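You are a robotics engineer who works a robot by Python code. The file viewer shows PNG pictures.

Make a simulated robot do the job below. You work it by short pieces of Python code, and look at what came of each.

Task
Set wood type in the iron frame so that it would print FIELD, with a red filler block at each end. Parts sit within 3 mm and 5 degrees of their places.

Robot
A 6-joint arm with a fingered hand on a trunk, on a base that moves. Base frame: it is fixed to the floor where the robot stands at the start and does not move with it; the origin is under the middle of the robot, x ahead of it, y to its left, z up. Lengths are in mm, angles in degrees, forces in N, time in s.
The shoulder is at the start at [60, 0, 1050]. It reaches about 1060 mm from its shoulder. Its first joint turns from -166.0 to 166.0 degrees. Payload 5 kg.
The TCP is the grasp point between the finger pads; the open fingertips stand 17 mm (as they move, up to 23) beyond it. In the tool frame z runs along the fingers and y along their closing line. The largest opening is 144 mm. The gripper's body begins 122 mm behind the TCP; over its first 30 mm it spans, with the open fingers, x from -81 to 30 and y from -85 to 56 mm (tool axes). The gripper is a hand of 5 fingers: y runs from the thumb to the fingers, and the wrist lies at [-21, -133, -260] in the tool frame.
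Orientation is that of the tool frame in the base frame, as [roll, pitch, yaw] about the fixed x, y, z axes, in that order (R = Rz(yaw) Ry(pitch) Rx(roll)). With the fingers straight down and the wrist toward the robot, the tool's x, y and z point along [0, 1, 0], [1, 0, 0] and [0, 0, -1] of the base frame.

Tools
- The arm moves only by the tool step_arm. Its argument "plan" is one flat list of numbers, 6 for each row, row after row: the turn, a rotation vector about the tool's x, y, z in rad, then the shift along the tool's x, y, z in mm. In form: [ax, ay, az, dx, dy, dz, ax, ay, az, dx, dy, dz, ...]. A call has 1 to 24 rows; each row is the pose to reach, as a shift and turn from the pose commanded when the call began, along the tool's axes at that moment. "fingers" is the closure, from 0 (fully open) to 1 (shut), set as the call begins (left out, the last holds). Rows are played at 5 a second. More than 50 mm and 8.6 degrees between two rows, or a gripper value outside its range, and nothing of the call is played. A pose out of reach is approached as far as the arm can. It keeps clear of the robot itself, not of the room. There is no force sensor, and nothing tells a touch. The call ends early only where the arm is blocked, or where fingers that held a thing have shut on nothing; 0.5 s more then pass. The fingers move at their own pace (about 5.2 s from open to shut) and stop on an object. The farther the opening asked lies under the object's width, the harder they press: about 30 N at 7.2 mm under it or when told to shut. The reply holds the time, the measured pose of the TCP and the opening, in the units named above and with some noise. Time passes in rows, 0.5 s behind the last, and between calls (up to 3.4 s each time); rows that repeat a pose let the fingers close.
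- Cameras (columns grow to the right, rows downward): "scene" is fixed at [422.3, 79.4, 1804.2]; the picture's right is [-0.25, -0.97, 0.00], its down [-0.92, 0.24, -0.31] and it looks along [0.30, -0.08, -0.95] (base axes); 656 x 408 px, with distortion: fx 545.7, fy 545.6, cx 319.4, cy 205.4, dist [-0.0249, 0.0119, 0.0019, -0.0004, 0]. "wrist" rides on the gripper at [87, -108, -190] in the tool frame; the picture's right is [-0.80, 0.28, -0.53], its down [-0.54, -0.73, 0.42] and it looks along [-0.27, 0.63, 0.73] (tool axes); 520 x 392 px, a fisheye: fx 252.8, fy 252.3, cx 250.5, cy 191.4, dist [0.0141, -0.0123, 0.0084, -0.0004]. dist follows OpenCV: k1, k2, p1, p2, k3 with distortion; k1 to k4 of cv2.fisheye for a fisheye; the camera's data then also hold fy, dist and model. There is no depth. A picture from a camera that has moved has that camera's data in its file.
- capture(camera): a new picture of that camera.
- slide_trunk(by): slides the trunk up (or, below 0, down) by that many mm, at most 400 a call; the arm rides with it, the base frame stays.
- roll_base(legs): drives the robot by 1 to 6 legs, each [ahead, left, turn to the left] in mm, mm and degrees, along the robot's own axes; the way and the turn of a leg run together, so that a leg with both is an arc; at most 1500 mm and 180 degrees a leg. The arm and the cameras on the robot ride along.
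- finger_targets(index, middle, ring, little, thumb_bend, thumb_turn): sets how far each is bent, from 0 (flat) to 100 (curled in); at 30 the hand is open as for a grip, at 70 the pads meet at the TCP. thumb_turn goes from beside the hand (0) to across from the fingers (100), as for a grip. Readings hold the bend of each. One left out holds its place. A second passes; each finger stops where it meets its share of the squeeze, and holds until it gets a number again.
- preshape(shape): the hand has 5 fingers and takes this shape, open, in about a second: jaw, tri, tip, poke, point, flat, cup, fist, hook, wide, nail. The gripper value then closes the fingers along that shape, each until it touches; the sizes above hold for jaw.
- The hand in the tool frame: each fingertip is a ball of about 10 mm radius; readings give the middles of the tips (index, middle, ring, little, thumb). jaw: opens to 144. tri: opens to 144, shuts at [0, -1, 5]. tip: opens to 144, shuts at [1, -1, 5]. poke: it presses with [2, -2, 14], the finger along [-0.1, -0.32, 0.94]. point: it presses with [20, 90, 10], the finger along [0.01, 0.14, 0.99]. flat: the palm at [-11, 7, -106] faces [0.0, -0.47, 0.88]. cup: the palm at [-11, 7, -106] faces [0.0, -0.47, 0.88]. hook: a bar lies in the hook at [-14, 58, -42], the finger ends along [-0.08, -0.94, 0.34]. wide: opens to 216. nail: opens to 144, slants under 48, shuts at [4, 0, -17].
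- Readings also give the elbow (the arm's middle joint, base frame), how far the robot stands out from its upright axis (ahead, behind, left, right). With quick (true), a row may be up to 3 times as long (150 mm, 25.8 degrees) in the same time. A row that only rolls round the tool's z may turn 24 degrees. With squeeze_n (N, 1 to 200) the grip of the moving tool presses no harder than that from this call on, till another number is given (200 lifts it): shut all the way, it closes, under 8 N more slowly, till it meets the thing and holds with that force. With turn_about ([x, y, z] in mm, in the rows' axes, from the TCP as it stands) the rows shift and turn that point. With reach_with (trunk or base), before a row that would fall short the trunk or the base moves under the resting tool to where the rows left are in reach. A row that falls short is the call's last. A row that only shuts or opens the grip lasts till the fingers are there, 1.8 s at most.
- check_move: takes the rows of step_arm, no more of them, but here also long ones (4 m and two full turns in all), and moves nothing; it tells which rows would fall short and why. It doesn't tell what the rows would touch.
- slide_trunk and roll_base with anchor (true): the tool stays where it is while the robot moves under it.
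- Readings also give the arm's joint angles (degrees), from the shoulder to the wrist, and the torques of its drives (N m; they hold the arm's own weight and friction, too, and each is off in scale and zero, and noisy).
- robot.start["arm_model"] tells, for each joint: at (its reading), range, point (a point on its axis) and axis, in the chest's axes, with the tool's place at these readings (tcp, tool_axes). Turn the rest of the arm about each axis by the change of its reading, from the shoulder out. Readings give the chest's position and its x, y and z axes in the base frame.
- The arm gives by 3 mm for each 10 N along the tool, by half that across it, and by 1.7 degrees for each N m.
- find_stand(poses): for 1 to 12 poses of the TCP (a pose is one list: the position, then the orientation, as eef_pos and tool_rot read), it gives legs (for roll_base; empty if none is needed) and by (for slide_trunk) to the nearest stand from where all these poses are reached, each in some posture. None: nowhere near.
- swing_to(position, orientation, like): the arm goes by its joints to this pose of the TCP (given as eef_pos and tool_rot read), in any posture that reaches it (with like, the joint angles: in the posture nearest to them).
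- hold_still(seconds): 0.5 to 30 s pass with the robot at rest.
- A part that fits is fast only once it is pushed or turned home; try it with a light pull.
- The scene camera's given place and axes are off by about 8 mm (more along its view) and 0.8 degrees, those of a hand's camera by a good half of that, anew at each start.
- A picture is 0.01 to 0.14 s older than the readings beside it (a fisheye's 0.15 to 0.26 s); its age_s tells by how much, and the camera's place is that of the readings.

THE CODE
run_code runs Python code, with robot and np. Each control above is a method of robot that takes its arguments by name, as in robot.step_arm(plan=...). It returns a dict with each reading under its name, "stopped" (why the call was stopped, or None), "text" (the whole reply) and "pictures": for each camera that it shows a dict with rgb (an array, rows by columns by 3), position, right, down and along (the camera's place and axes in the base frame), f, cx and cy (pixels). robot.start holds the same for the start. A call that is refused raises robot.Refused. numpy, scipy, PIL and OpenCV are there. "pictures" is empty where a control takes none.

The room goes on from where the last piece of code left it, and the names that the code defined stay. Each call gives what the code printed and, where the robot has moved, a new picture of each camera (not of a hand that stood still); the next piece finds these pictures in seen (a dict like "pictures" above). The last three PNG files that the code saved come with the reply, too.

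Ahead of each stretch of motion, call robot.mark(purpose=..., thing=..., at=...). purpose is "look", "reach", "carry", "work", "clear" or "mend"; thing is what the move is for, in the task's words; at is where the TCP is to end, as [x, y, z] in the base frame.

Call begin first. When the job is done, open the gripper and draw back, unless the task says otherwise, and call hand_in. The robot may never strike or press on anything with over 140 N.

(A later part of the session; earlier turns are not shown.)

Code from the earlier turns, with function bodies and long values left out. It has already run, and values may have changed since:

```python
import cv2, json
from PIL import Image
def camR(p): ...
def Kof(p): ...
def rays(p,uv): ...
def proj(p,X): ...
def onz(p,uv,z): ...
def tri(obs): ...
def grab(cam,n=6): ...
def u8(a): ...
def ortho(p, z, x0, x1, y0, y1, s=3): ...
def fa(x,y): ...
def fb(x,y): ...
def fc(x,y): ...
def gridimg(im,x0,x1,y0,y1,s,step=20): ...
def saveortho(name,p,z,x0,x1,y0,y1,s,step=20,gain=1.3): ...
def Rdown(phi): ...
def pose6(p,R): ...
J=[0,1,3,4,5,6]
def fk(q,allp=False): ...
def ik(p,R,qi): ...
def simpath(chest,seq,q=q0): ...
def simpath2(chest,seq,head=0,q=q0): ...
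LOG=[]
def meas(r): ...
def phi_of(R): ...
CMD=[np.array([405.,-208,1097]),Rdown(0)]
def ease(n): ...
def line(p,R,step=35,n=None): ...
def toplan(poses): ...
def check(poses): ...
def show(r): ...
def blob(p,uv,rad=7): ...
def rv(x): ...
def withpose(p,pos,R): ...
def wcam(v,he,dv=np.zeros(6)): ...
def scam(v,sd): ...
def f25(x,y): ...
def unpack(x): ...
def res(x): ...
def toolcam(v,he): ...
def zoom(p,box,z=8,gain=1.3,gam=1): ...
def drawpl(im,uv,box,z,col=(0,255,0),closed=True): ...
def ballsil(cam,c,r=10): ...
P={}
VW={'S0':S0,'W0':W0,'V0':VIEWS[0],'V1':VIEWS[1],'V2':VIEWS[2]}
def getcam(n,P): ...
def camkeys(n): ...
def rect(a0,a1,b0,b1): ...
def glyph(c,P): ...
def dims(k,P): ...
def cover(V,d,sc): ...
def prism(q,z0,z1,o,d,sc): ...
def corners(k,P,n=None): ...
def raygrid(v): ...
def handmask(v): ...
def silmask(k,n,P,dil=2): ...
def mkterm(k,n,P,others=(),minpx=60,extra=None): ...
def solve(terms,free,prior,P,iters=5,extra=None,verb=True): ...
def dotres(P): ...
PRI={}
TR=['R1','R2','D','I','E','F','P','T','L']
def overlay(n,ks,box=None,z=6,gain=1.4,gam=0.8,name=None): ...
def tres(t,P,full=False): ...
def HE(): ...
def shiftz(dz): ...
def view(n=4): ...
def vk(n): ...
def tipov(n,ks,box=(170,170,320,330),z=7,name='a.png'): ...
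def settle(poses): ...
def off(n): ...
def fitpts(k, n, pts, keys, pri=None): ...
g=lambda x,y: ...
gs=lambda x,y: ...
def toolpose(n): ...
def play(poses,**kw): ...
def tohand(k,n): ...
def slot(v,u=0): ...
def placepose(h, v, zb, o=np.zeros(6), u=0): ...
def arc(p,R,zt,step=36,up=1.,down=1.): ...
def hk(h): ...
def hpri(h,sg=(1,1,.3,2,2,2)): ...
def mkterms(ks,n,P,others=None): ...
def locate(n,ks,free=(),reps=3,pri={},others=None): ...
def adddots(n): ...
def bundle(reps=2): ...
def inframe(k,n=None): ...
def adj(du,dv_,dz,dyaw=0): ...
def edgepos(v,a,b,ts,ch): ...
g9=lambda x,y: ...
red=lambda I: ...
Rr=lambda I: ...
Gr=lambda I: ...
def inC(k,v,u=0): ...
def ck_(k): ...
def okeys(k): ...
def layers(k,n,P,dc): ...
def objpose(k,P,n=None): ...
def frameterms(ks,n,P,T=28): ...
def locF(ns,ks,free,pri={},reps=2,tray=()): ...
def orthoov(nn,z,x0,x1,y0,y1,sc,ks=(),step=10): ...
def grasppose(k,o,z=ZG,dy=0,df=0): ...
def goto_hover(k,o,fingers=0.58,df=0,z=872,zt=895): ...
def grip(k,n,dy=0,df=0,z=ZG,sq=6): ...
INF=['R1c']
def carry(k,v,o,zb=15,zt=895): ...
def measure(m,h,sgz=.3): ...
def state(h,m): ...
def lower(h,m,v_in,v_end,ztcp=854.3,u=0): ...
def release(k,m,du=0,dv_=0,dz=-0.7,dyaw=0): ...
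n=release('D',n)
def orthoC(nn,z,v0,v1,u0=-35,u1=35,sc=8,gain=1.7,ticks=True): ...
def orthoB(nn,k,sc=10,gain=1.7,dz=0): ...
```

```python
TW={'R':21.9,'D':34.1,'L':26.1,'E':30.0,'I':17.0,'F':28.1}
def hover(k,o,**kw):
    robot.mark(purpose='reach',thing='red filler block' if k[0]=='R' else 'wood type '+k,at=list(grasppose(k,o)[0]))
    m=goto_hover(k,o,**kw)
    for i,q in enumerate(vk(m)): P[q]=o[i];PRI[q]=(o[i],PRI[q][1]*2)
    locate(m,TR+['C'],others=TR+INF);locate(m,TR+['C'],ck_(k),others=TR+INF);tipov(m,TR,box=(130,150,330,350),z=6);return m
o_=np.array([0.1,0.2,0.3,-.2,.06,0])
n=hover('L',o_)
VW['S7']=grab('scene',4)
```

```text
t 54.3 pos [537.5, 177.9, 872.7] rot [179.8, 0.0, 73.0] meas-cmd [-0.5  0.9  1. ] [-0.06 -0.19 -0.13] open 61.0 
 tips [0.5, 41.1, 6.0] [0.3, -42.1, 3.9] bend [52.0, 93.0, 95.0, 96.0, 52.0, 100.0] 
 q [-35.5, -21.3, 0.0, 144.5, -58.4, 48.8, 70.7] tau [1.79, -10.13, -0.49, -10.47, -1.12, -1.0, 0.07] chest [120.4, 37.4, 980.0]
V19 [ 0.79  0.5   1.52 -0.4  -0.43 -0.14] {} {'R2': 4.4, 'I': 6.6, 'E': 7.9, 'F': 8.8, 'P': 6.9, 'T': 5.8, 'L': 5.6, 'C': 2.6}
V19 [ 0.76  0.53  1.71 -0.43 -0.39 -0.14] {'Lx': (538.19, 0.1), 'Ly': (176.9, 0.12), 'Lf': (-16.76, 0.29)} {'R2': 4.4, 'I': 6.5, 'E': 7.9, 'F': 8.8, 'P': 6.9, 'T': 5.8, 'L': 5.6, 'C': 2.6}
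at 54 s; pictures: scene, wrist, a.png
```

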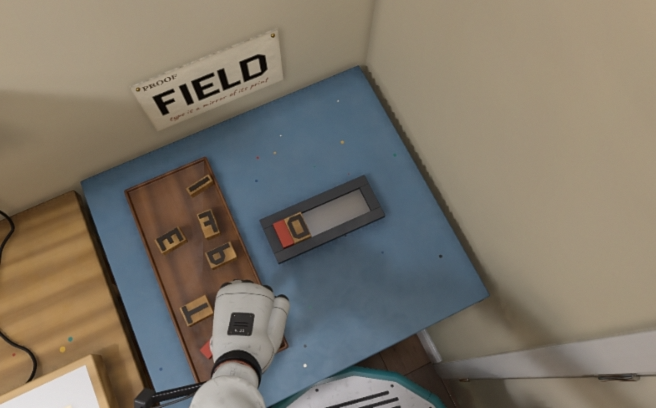

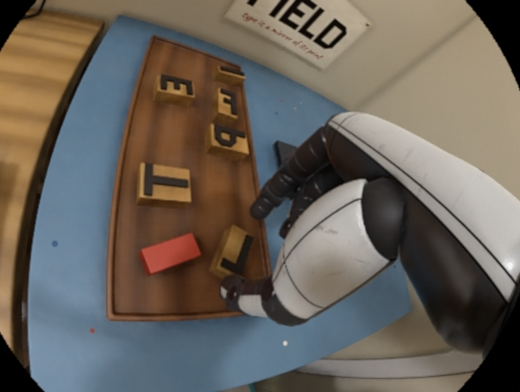

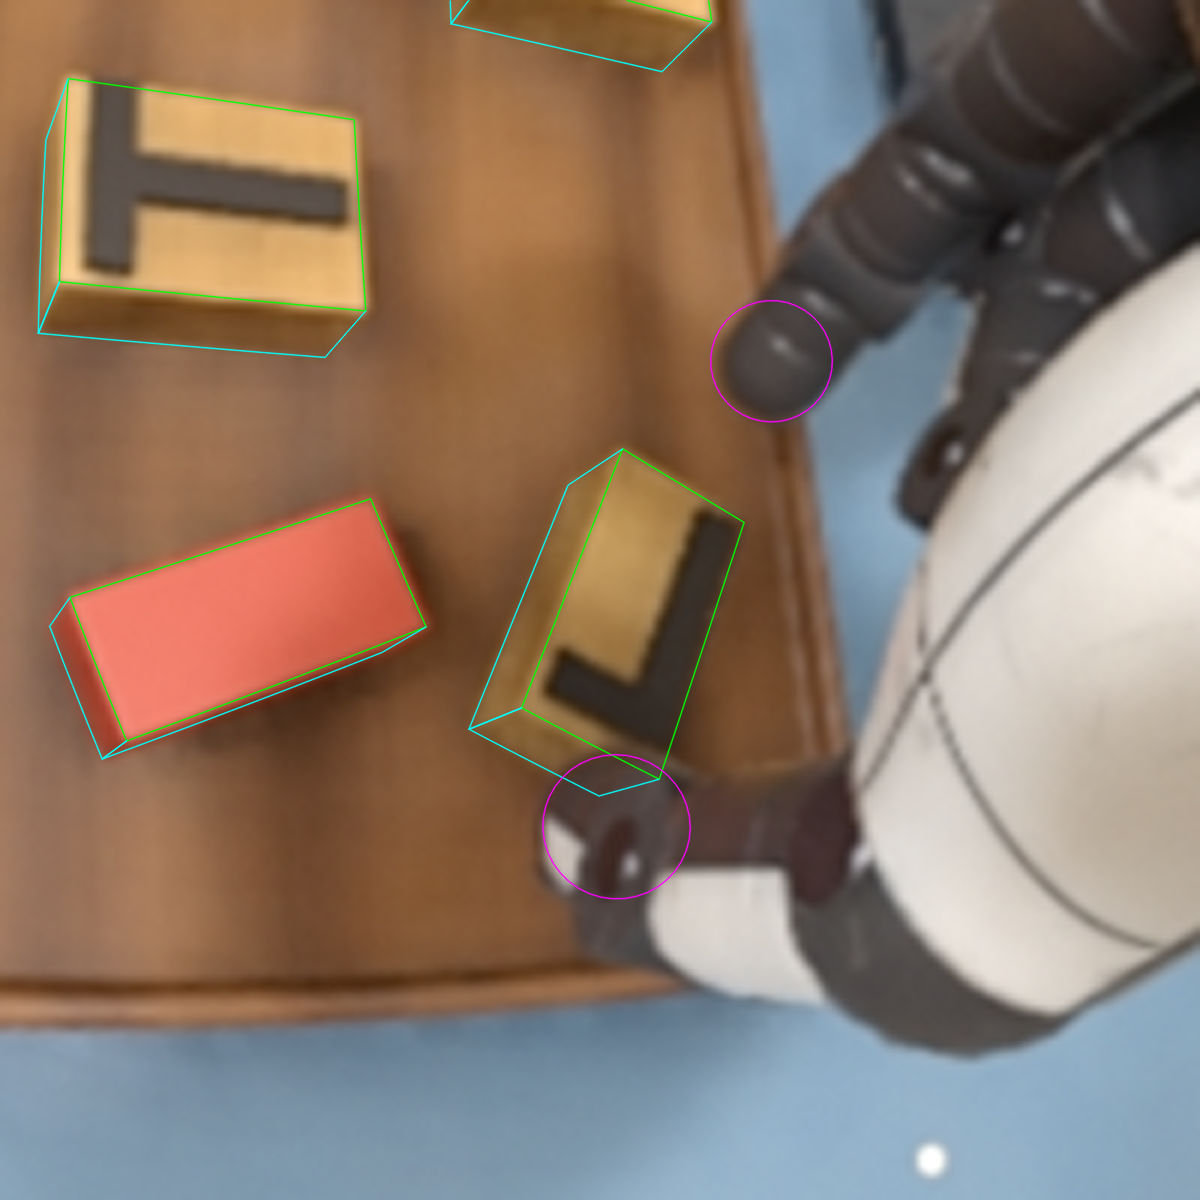

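```python
n=grip('L',n,dy=0.8)
assert 44<LOG[-1][0]['opening']<53
vL=50.8-(TW['D']+TW['L'])/2
o_=np.array([0.1,0.0,0.2,-.25,.05,0])
n=carry('L',vL-2.5,o_,zt=885)
locate(n,['C']+TR,others=TR+INF+['Lh'])
measure(n,'Lh')
```

```text
t 55.5 pos [538.8, 178.4, 848.2] rot [180.0, 0.0, 73.1] meas-cmd [0.6 2.3 0.7] [ 0.   -0.   -0.27] open 61.0 
 tips [0.5, 41.1, 6.0] [0.3, -42.1, 3.9] bend [52.0, 93.0, 95.0, 96.0, 52.0, 100.0] 
 q [-35.3, -18.3, 0.0, 146.2, -61.3, 44.9, 76.9] tau [1.02, -10.14, -0.35, -10.5, -1.17, -0.42, 0.17] chest [120.4, 37.4, 980.0]
t 57.7 pos [538.8, 178.5, 848.4] rot [180.0, 0.0, 73.1] meas-cmd [0.6 2.4 0.9] [ 0.   -0.   -0.27] open 45.2 
 tips [0.0, 32.2, 6.2] [0.2, -34.7, 3.7] bend [57.0, 100.0, 100.0, 100.0, 57.0, 100.0] 
 q [-35.3, -18.4, 0.0, 146.2, -61.3, 44.9, 76.8] tau [1.28, -11.16, -0.33, -9.8, -1.03, -0.57, 0.13] chest [120.4, 37.4, 980.0]
V20 [ 1.62  1.2   0.64 -0.32 -0.26 -0.37] {'Lx': (537.28, 0.11), 'Ly': (177.07, 0.11), 'Lf': (-16.84, 0.28)} {'R2': 4.3, 'I': 7.2, 'E': 8.5, 'F': 9.1, 'P': 8.0, 'T': 6.9, 'L': 5.3}
Lh [-2.35, -1.0, -0.13, 0.15, 0.23, 0.34]
t 61.0 pos [697.8, 19.3, 862.4] rot [179.9, 0.1, 99.7] meas-cmd [ 1.2  0.4 -0. ] [-0.08 -0.12 -0.02] open 45.2 
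 tips [0.0, 32.2, 6.2] [0.2, -34.7, 3.7] bend [57.0, 100.0, 100.0, 100.0, 57.0, 100.0] 
 q [9.0, 0.0, 0.0, 126.3, 26.0, 24.5, -51.8] tau [1.14, -20.43, -0.33, -10.76, 0.5, -1.51, 0.22] chest [122.1, 37.6, 980.5]
V21 [ 0.84 -0.01  0.38 -0.27 -0.16  0.2 ] {} {'C': 2.6, 'I': 6.3, 'E': 10.6, 'F': 5.9, 'P': 8.0, 'T': 5.7}
[('V21', array([ 0.79,  0.18,  0.2 , -0.43, -0.38,  0.1 ]))] {'Lhx': (-2.15, 0.2), 'Lhy': (-1.03, 0.15), 'Lhz': (-0.18, 0.28), 'Lhf': (0.5, 0.29), 'Lhp': (-0.41, 0.59), 'Lhq': (-0.85, 0.56), 'Dcx': (688.28, 0.07), 'Dcy': (49.28, 0.08), 'Dcf': (10.01, 0.22)} rms 3.3 7.1
R1c top [-0.17 79.19 19.  ] bottom [-0.17 79.19  0.  ] rpy [0.   0.   0.06]
Dc top [-0.76 50.58 19.9 ] bottom [-0.76 50.58  0.  ] rpy [0.   0.   0.14]
Lh top [ 0.91 18.23 34.84] bottom [ 1.3  17.92 14.94] rpy [-0.91 -1.14  0.46]
at 61 s; pictures: scene, wrist, a.png
```

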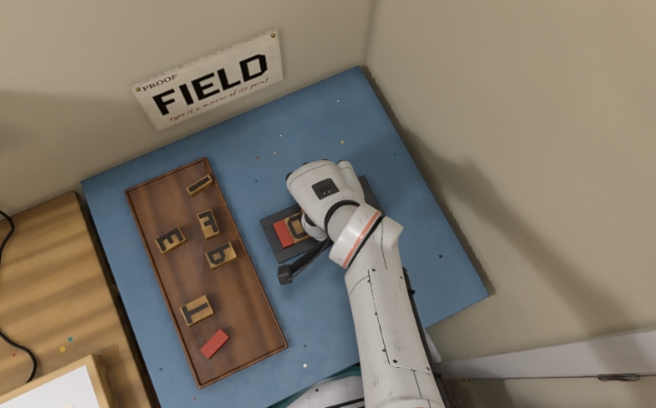

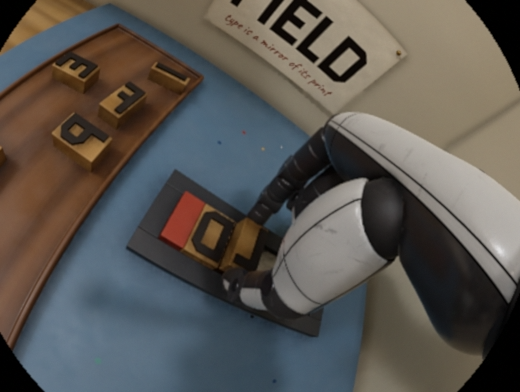

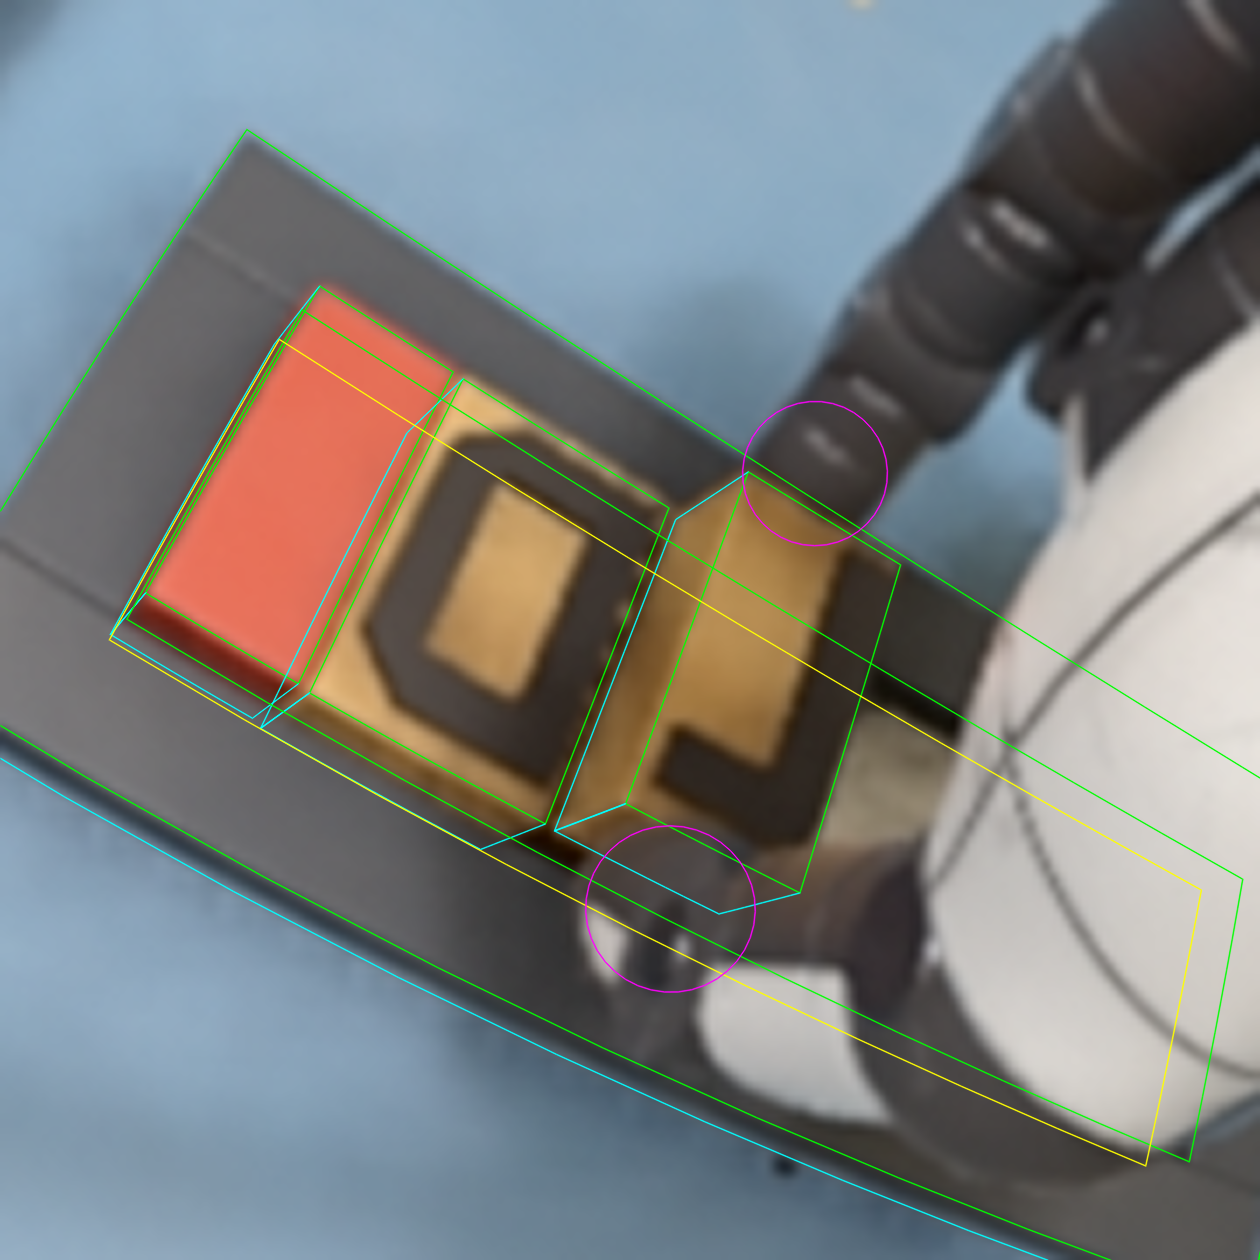

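```python
n=lower('Lh',n,18.8,21.4,ztcp=853.9,u=-0.25)
measure(n,'Lh')
```

```text
t 62.4 pos [695.5, 23.2, 853.4] rot [-179.9, 0.1, 99.4] meas-cmd [ 0.8  1.3 -0.3] [-0.11  0.08  0.14] open 45.0 
 tips [-0.2, 33.1, 4.9] [0.1, -34.3, 4.0] bend [57.0, 100.0, 100.0, 100.0, 57.0, 100.0] 
 q [8.5, 0.3, 0.0, 127.3, 27.1, 22.7, -51.4] tau [1.1, -18.41, -0.53, -9.24, 0.38, -0.79, 0.18] chest [122.2, 37.5, 980.5]
[('V22', array([ 0.28, -0.31,  0.36, -0.54, -0.5 ,  0.11]))] {'Lhx': (-0.61, 0.22), 'Lhy': (-1.87, 0.15), 'Lhz': (-0.11, 0.29), 'Lhf': (1.19, 0.34), 'Lhp': (-0.54, 0.88), 'Lhq': (0.87, 0.61), 'Dcx': (688.33, 0.07), 'Dcy': (49.45, 0.08), 'Dcf': (10.04, 0.22)} rms 3.8 7.6
R1c top [-0.17 79.19 19.  ] bottom [-0.17 79.19  0.  ] rpy [0.   0.   0.06]
Dc top [-0.69 50.73 19.9 ] bottom [-0.69 50.73  0.  ] rpy [0.   0.   0.18]
Lh top [ 0.5  20.32 26.37] bottom [ 0.34 19.92  6.48] rpy [-1.14  0.48  0.67]
at 62 s; pictures: scene, wrist, a.png
```

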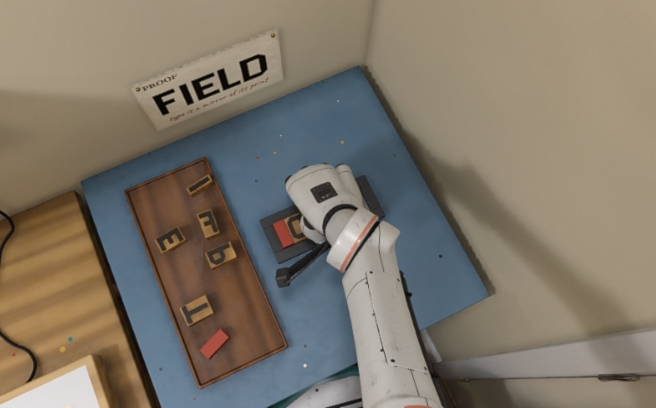

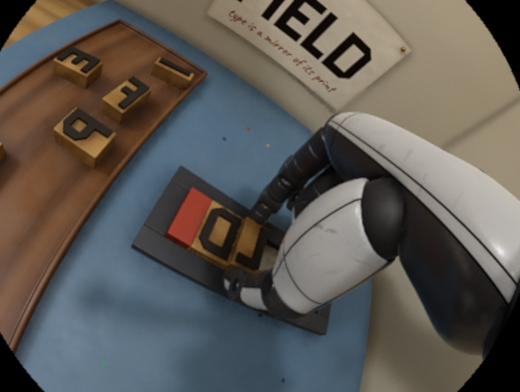

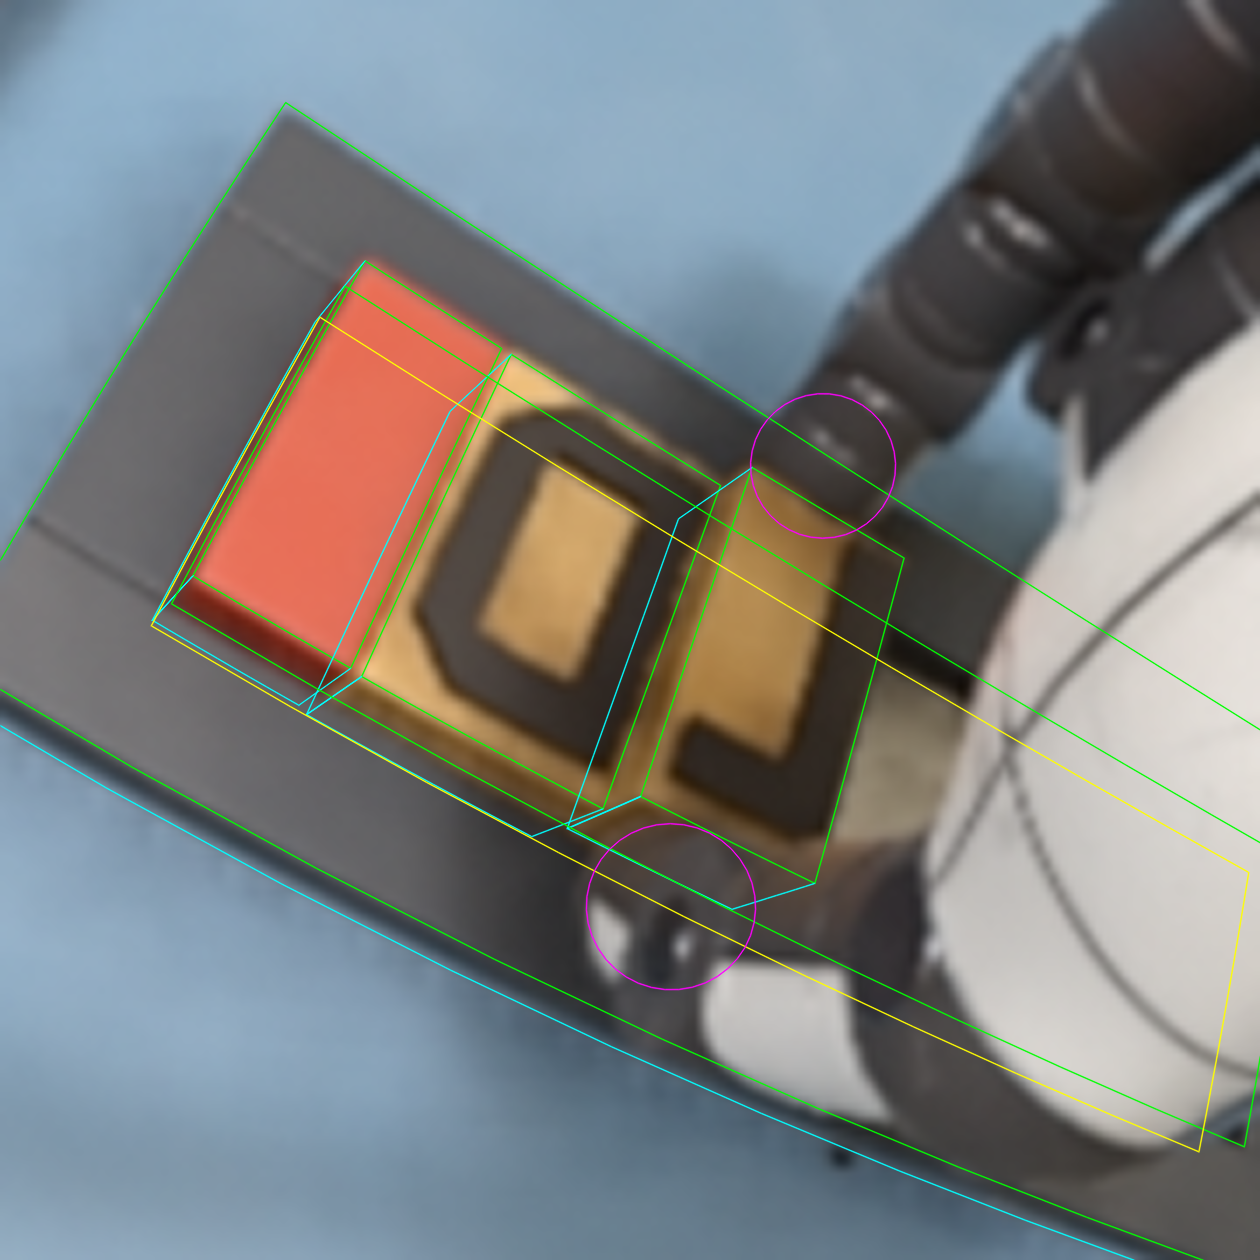

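```python
robot.mark(purpose='mend',thing='wood type L',at=list(CMD[0]))
p,R=adj(1.2,-0.3,0);m=n
r=play(settle([(p+[0,0,1.2],R),(p,R)]));show(r);n=view(8)
for i,q in enumerate(vk(n)): P[q]=off(m)[i];PRI[q]=(P[q],PRI[q][1]*1.5)
measure(n,'Lh')
Image.fromarray(np.hstack([zoom(VW[x],(205,195,285,305),7,2.2,0.7) for x in('V21','V22',n)])).save('b.png')
```

```text
t 63.0 pos [695.9, 23.3, 853.3] rot [-179.9, 0.1, 99.3] meas-cmd [-0.1  1.5 -0.4] [-0.11  0.08  0.04] open 44.8 
 tips [-0.3, 32.4, 6.3] [0.1, -34.3, 4.0] bend [57.0, 100.0, 100.0, 100.0, 57.0, 100.0] 
 q [8.5, 0.4, 0.0, 127.2, 27.0, 22.7, -51.2] tau [0.61, -19.0, -1.2, -9.49, 0.5, -0.96, 0.23] chest [122.1, 37.5, 980.5]
[('V23', array([-0.86,  0.15,  0.71, -0.53, -0.5 ,  0.12]))] {'Lhx': (-0.87, 0.22), 'Lhy': (-1.97, 0.15), 'Lhz': (-0.08, 0.29), 'Lhf': (1.23, 0.34), 'Lhp': (-0.62, 0.78), 'Lhq': (0.97, 0.62), 'Dcx': (688.33, 0.07), 'Dcy': (49.5, 0.07), 'Dcf': (9.85, 0.2)} rms 3.6 6.8
R1c top [-0.17 79.19 19.  ] bottom [-0.17 79.19  0.  ] rpy [0.   0.   0.06]
Dc top [-0.67 50.78 19.9 ] bottom [-0.67 50.78  0.  ] rpy [ 0.    0.   -0.02]
Lh top [ 0.39 20.56 26.74] bottom [ 0.19 20.14  6.85] rpy [-1.22  0.59  0.73]
at 63 s; pictures: scene, wrist, a.png, b.png
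```

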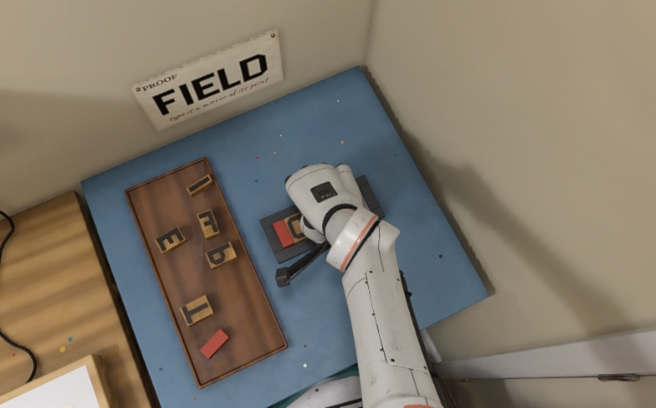

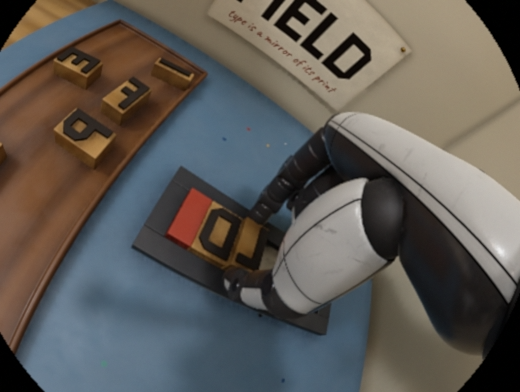

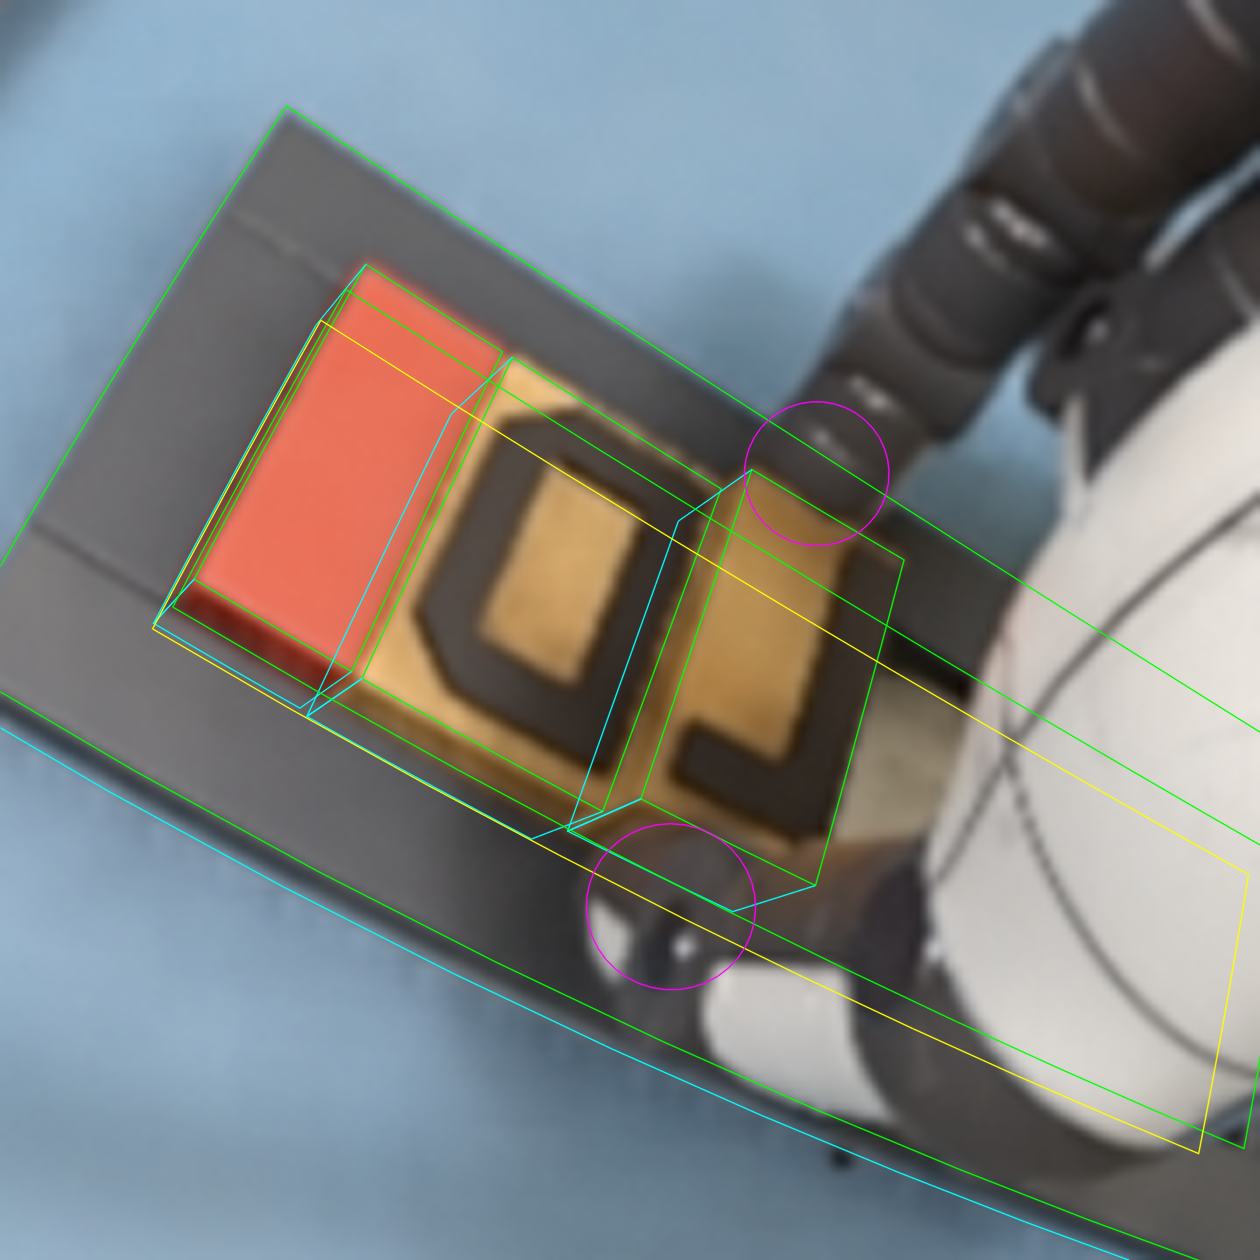

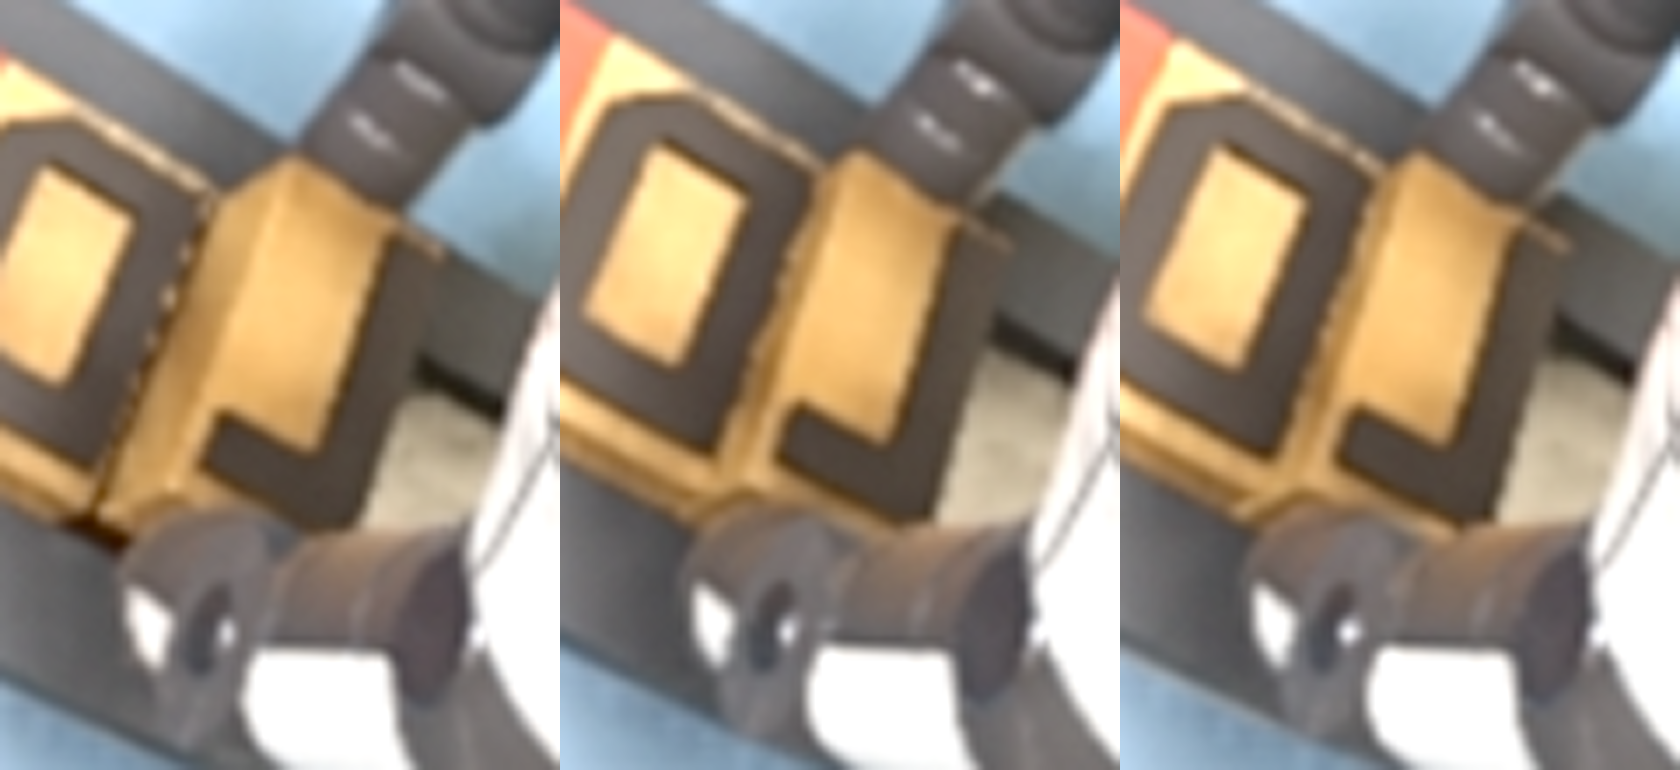

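```python
def jac(q):
    a,B=fk(q);Jm=[]
    for j in J:
        q2=q.copy();q2[j]+=0.01;Jm.append((fk(q2)[0]-a)/np.radians(0.01)/1000)
    return np.array(Jm)
def force(r,r0):
    d=(np.array(r['joint torques'])-np.array(r0['joint torques']))[J];w=1/np.array([.35,.5,.25,.08,.17,.06])
    F=np.linalg.lstsq(jac(np.array(r['joint angles']))*w[:,None],-d*w,rcond=None)[0]
    return (rv([0,0,P['Cf']]).T@F).round(1)
print([x[0]['time'] for x in LOG[-3:]],force(LOG[-2][0],LOG[-3][0]),force(LOG[-1][0],LOG[-3][0]))
for x in('V20','V21','V22','V23'):
    Q=dict(P)
    for rep in range(3):
        tt=frameterms(INF+['Lh'],x,Q) if x!='V20' else mkterms(['Lh'],x,Q)
        sg_,e=solve(tt,hk('Lh'),{},Q,6,verb=False)
    print(x,[(round(float(Q[k]),2),round(float(sg_[k]),2)) for k in hk('Lh')])
Image.fromarray(np.vstack([orthoC(x,P['Cz'],-10,115,-40,50,sc=8,gain=2.4) for x in('V17',n)])).save('a.png')
```

```text
[61.0, 62.4, 63.0] [ 1.2 -0.8  2.3] [ 0.5 -1.2  2.1]
V20 [(-2.42, 0.68), (-0.94, 0.55), (-0.0, 1.18), (0.13, 0.4), (-0.19, 0.72), (0.52, 0.91)]
V21 [(-1.41, 0.49), (-1.6, 0.4), (-1.47, 0.9), (0.78, 0.31), (-0.57, 0.6), (-1.4, 0.63)]
V22 [(-1.72, 0.68), (-1.01, 0.56), (1.68, 1.16), (0.75, 0.38), (0.82, 1.19), (1.64, 0.65)]
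V23 [(-1.4, 0.65), (-1.56, 0.54), (0.76, 1.1), (1.05, 0.38), (-0.03, 1.02), (1.36, 0.69)]
at 63 s; pictures: a.png
```

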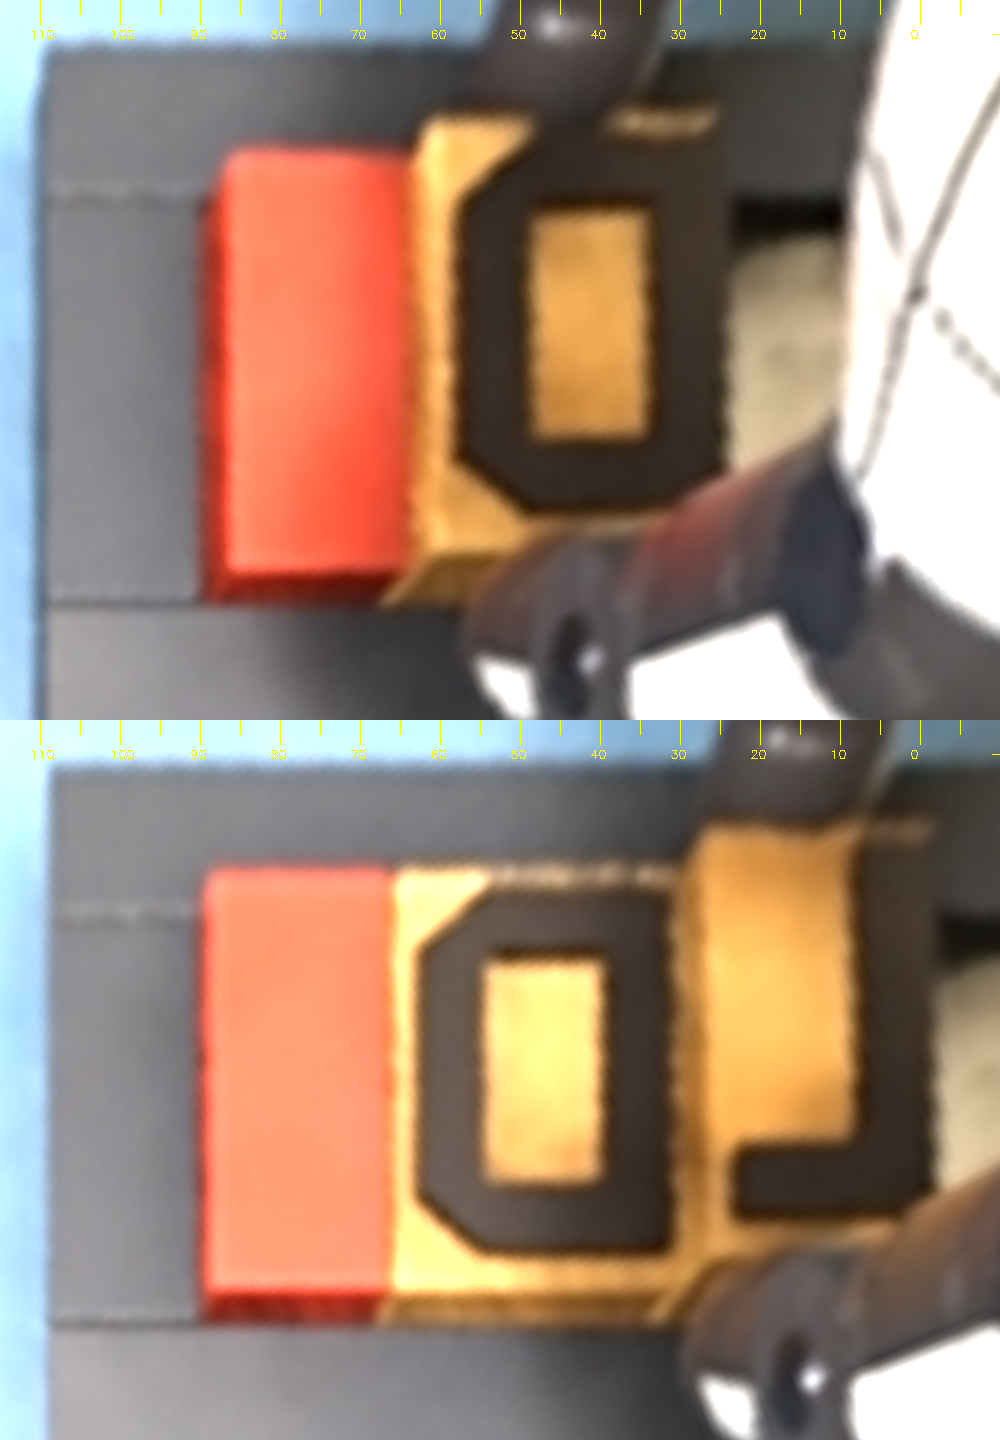

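```python
rfree=LOG[-3][0]
def nudge(h,m,du,dv_,dz,dyaw=0,sgz=.3):
    p,R=adj(du,dv_,dz,dyaw)
    r=play(settle([(p,R)]));show(r);m2=view(8);print('force',force(r,rfree))
    for i,q in enumerate(vk(m2)): P[q]=off(m)[i];PRI[q]=(P[q],PRI[q][1]*1.5)
    measure(m2,h,sgz);return m2
P.update(Lhx=-1.9,Lhy=-1.2,Lhz=1.7,Lhq=1.6)
n=nudge('Lh',n,1.5,0,-0.5,sgz=1)
```

```text
t 63.5 pos [696.2, 23.4, 852.3] rot [-179.9, 0.1, 99.3] meas-cmd [-1.2  1.3 -0.9] [-0.11  0.08  0.04] open 44.7 
 tips [-0.3, 32.4, 6.3] [0.1, -34.3, 4.0] bend [57.0, 100.0, 100.0, 100.0, 57.0, 100.0] 
 q [8.4, 0.6, 0.0, 127.2, 27.2, 22.6, -51.4] tau [1.13, -19.17, -0.69, -10.72, 0.68, -1.24, 0.19] chest [122.1, 37.5, 980.5]
force [-1.5 -0.6  1.7]
[('V24', array([-1.88, -0.09,  0.73, -0.55, -0.48,  0.07]))] {'Lhx': (-1.87, 0.44), 'Lhy': (-1.27, 0.36), 'Lhz': (1.52, 0.74), 'Lhf': (0.87, 0.33), 'Lhp': (0.83, 0.9), 'Lhq': (1.32, 0.57), 'Dcx': (688.4, 0.07), 'Dcy': (49.51, 0.07), 'Dcf': (9.82, 0.21)} rms 3.7 6.8
R1c top [-0.17 79.19 19.  ] bottom [-0.17 79.19  0.  ] rpy [0.   0.   0.06]
Dc top [-0.6  50.78 19.9 ] bottom [-0.6  50.78  0.  ] rpy [ 0.    0.   -0.05]
Lh top [-0.16 21.23 27.85] bottom [-0.49 21.31  7.96] rpy [0.22 0.94 0.33]
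at 64 s; pictures: scene, wrist, a.png
```

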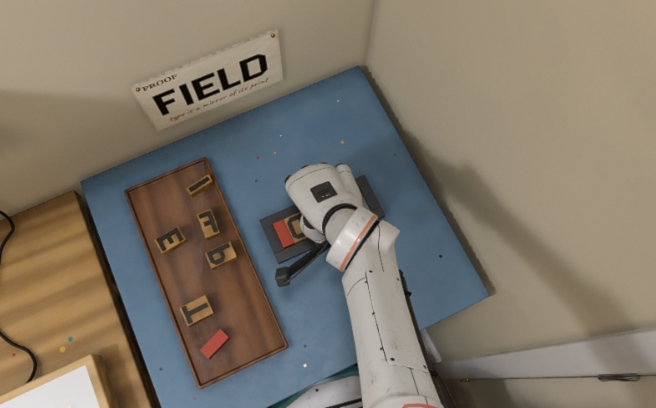

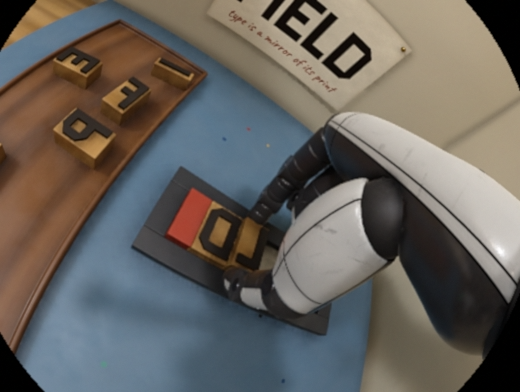

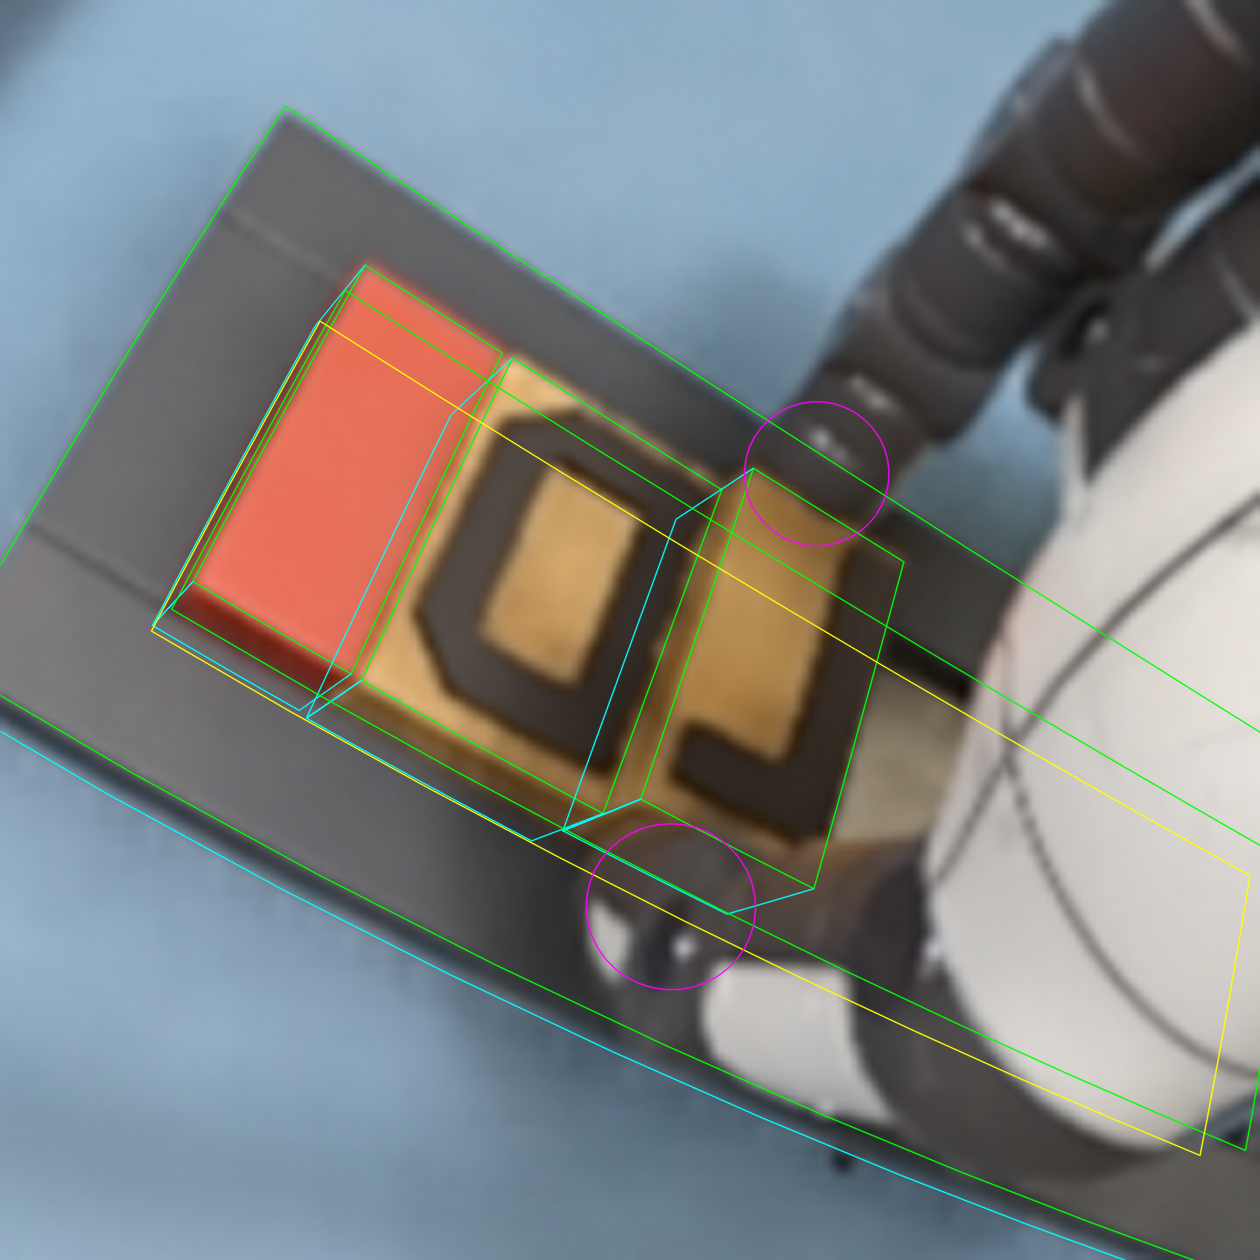

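```python
VW[n]['rgb']=(VW[n]['rgb']*8+grab('wrist',16)['rgb']*16)/24
ims=[]
for x in('V22','V23',n):
    im=orthoC(x,P['Cz'],20,50,-34,-10,sc=18,gain=3.0);y=int((-10+P['CW']/2)*18);cv2.line(im,(0,y),(100,y),(0,255,0),1);ims.append(im)
ims2=[]
for x in('V22','V23',n):
    im=orthoC(x,P['Cz'],15,45,16,42,sc=18,gain=2.4);ims2.append(im)
Image.fromarray(np.vstack([np.hstack(ims2),np.hstack(ims)])).save('a.png')
```

```text
at 64 s; pictures: a.png
```

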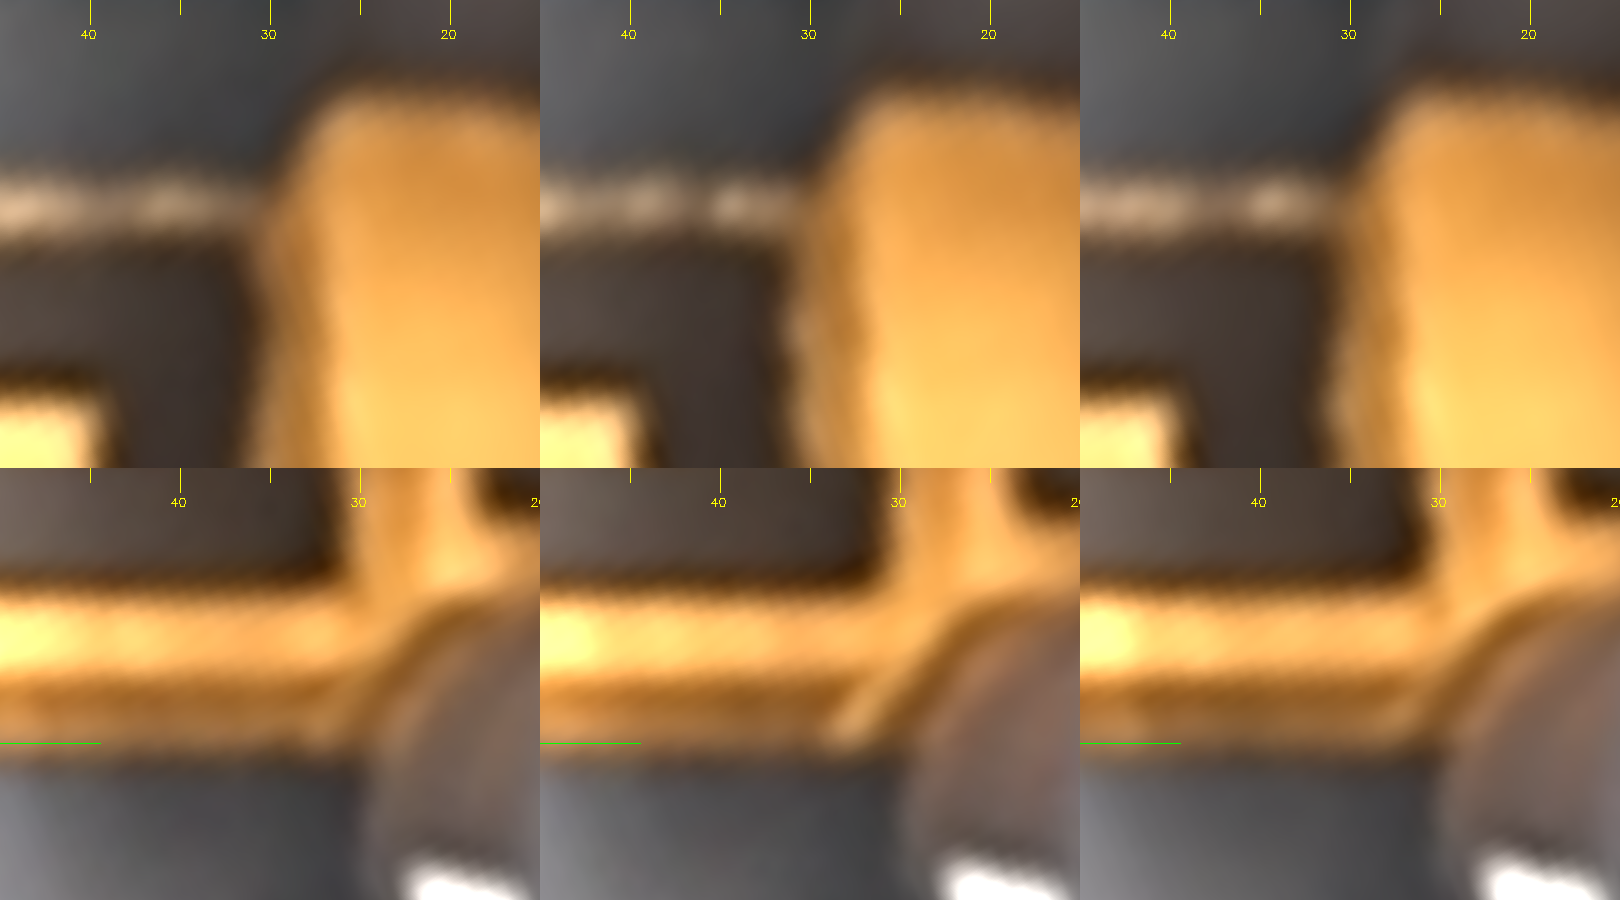

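```python
p,R=adj(-0.5,0,-0.2);m=n;p0=CMD[0].copy()
r=play(settle([(p0+[0,0,2.2],R),(p0+[0,0,2.4],R),(p+[0,0,1.6],R),(p,R)]));show(r);n=view(8);print('force',force(r,rfree))
for i,q in enumerate(vk(n)): P[q]=off(m)[i];PRI[q]=(P[q],PRI[q][1]*2)
measure(n,'Lh',1)
Image.fromarray(np.hstack([orthoC(x,P['Cz'],-5,55,-34,42,sc=12,gain=2.6) for x in(m,n)])).save('b.png')
```

```text
t 64.6 pos [696.5, 23.9, 853.6] rot [-179.9, 0.1, 99.3] meas-cmd [-0.4  1.9  0.6] [-0.11  0.08  0.04] open 44.5 
 tips [-0.3, 32.4, 6.3] [0.4, -35.5, 4.3] bend [57.0, 100.0, 100.0, 100.0, 57.0, 100.0] 
 q [8.4, 0.6, 0.0, 127.1, 27.0, 22.5, -51.2] tau [0.74, -19.44, -0.78, -10.1, 0.68, -1.01, 0.16] chest [122.1, 37.4, 980.5]
force [-0.1 -1.3  1.3]
[('V25', array([-0.21,  0.31,  1.5 , -0.53, -0.58,  0.08]))] {'Lhx': (-2.27, 0.45), 'Lhy': (-1.02, 0.38), 'Lhz': (1.78, 0.77), 'Lhf': (0.77, 0.34), 'Lhp': (0.43, 1.0), 'Lhq': (1.11, 0.63), 'Dcx': (688.61, 0.08), 'Dcy': (49.62, 0.08), 'Dcf': (10.08, 0.24)} rms 3.6 6.6
R1c top [-0.17 79.19 19.  ] bottom [-0.17 79.19  0.  ] rpy [0.   0.   0.06]
Dc top [-0.38 50.85 19.9 ] bottom [-0.38 50.85  0.  ] rpy [0.   0.   0.21]
Lh top [ 0.65 21.6  28.67] bottom [ 0.43 21.53  8.78] rpy [-0.17  0.63  0.23]
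at 65 s; pictures: scene, wrist, a.png, b.png
```

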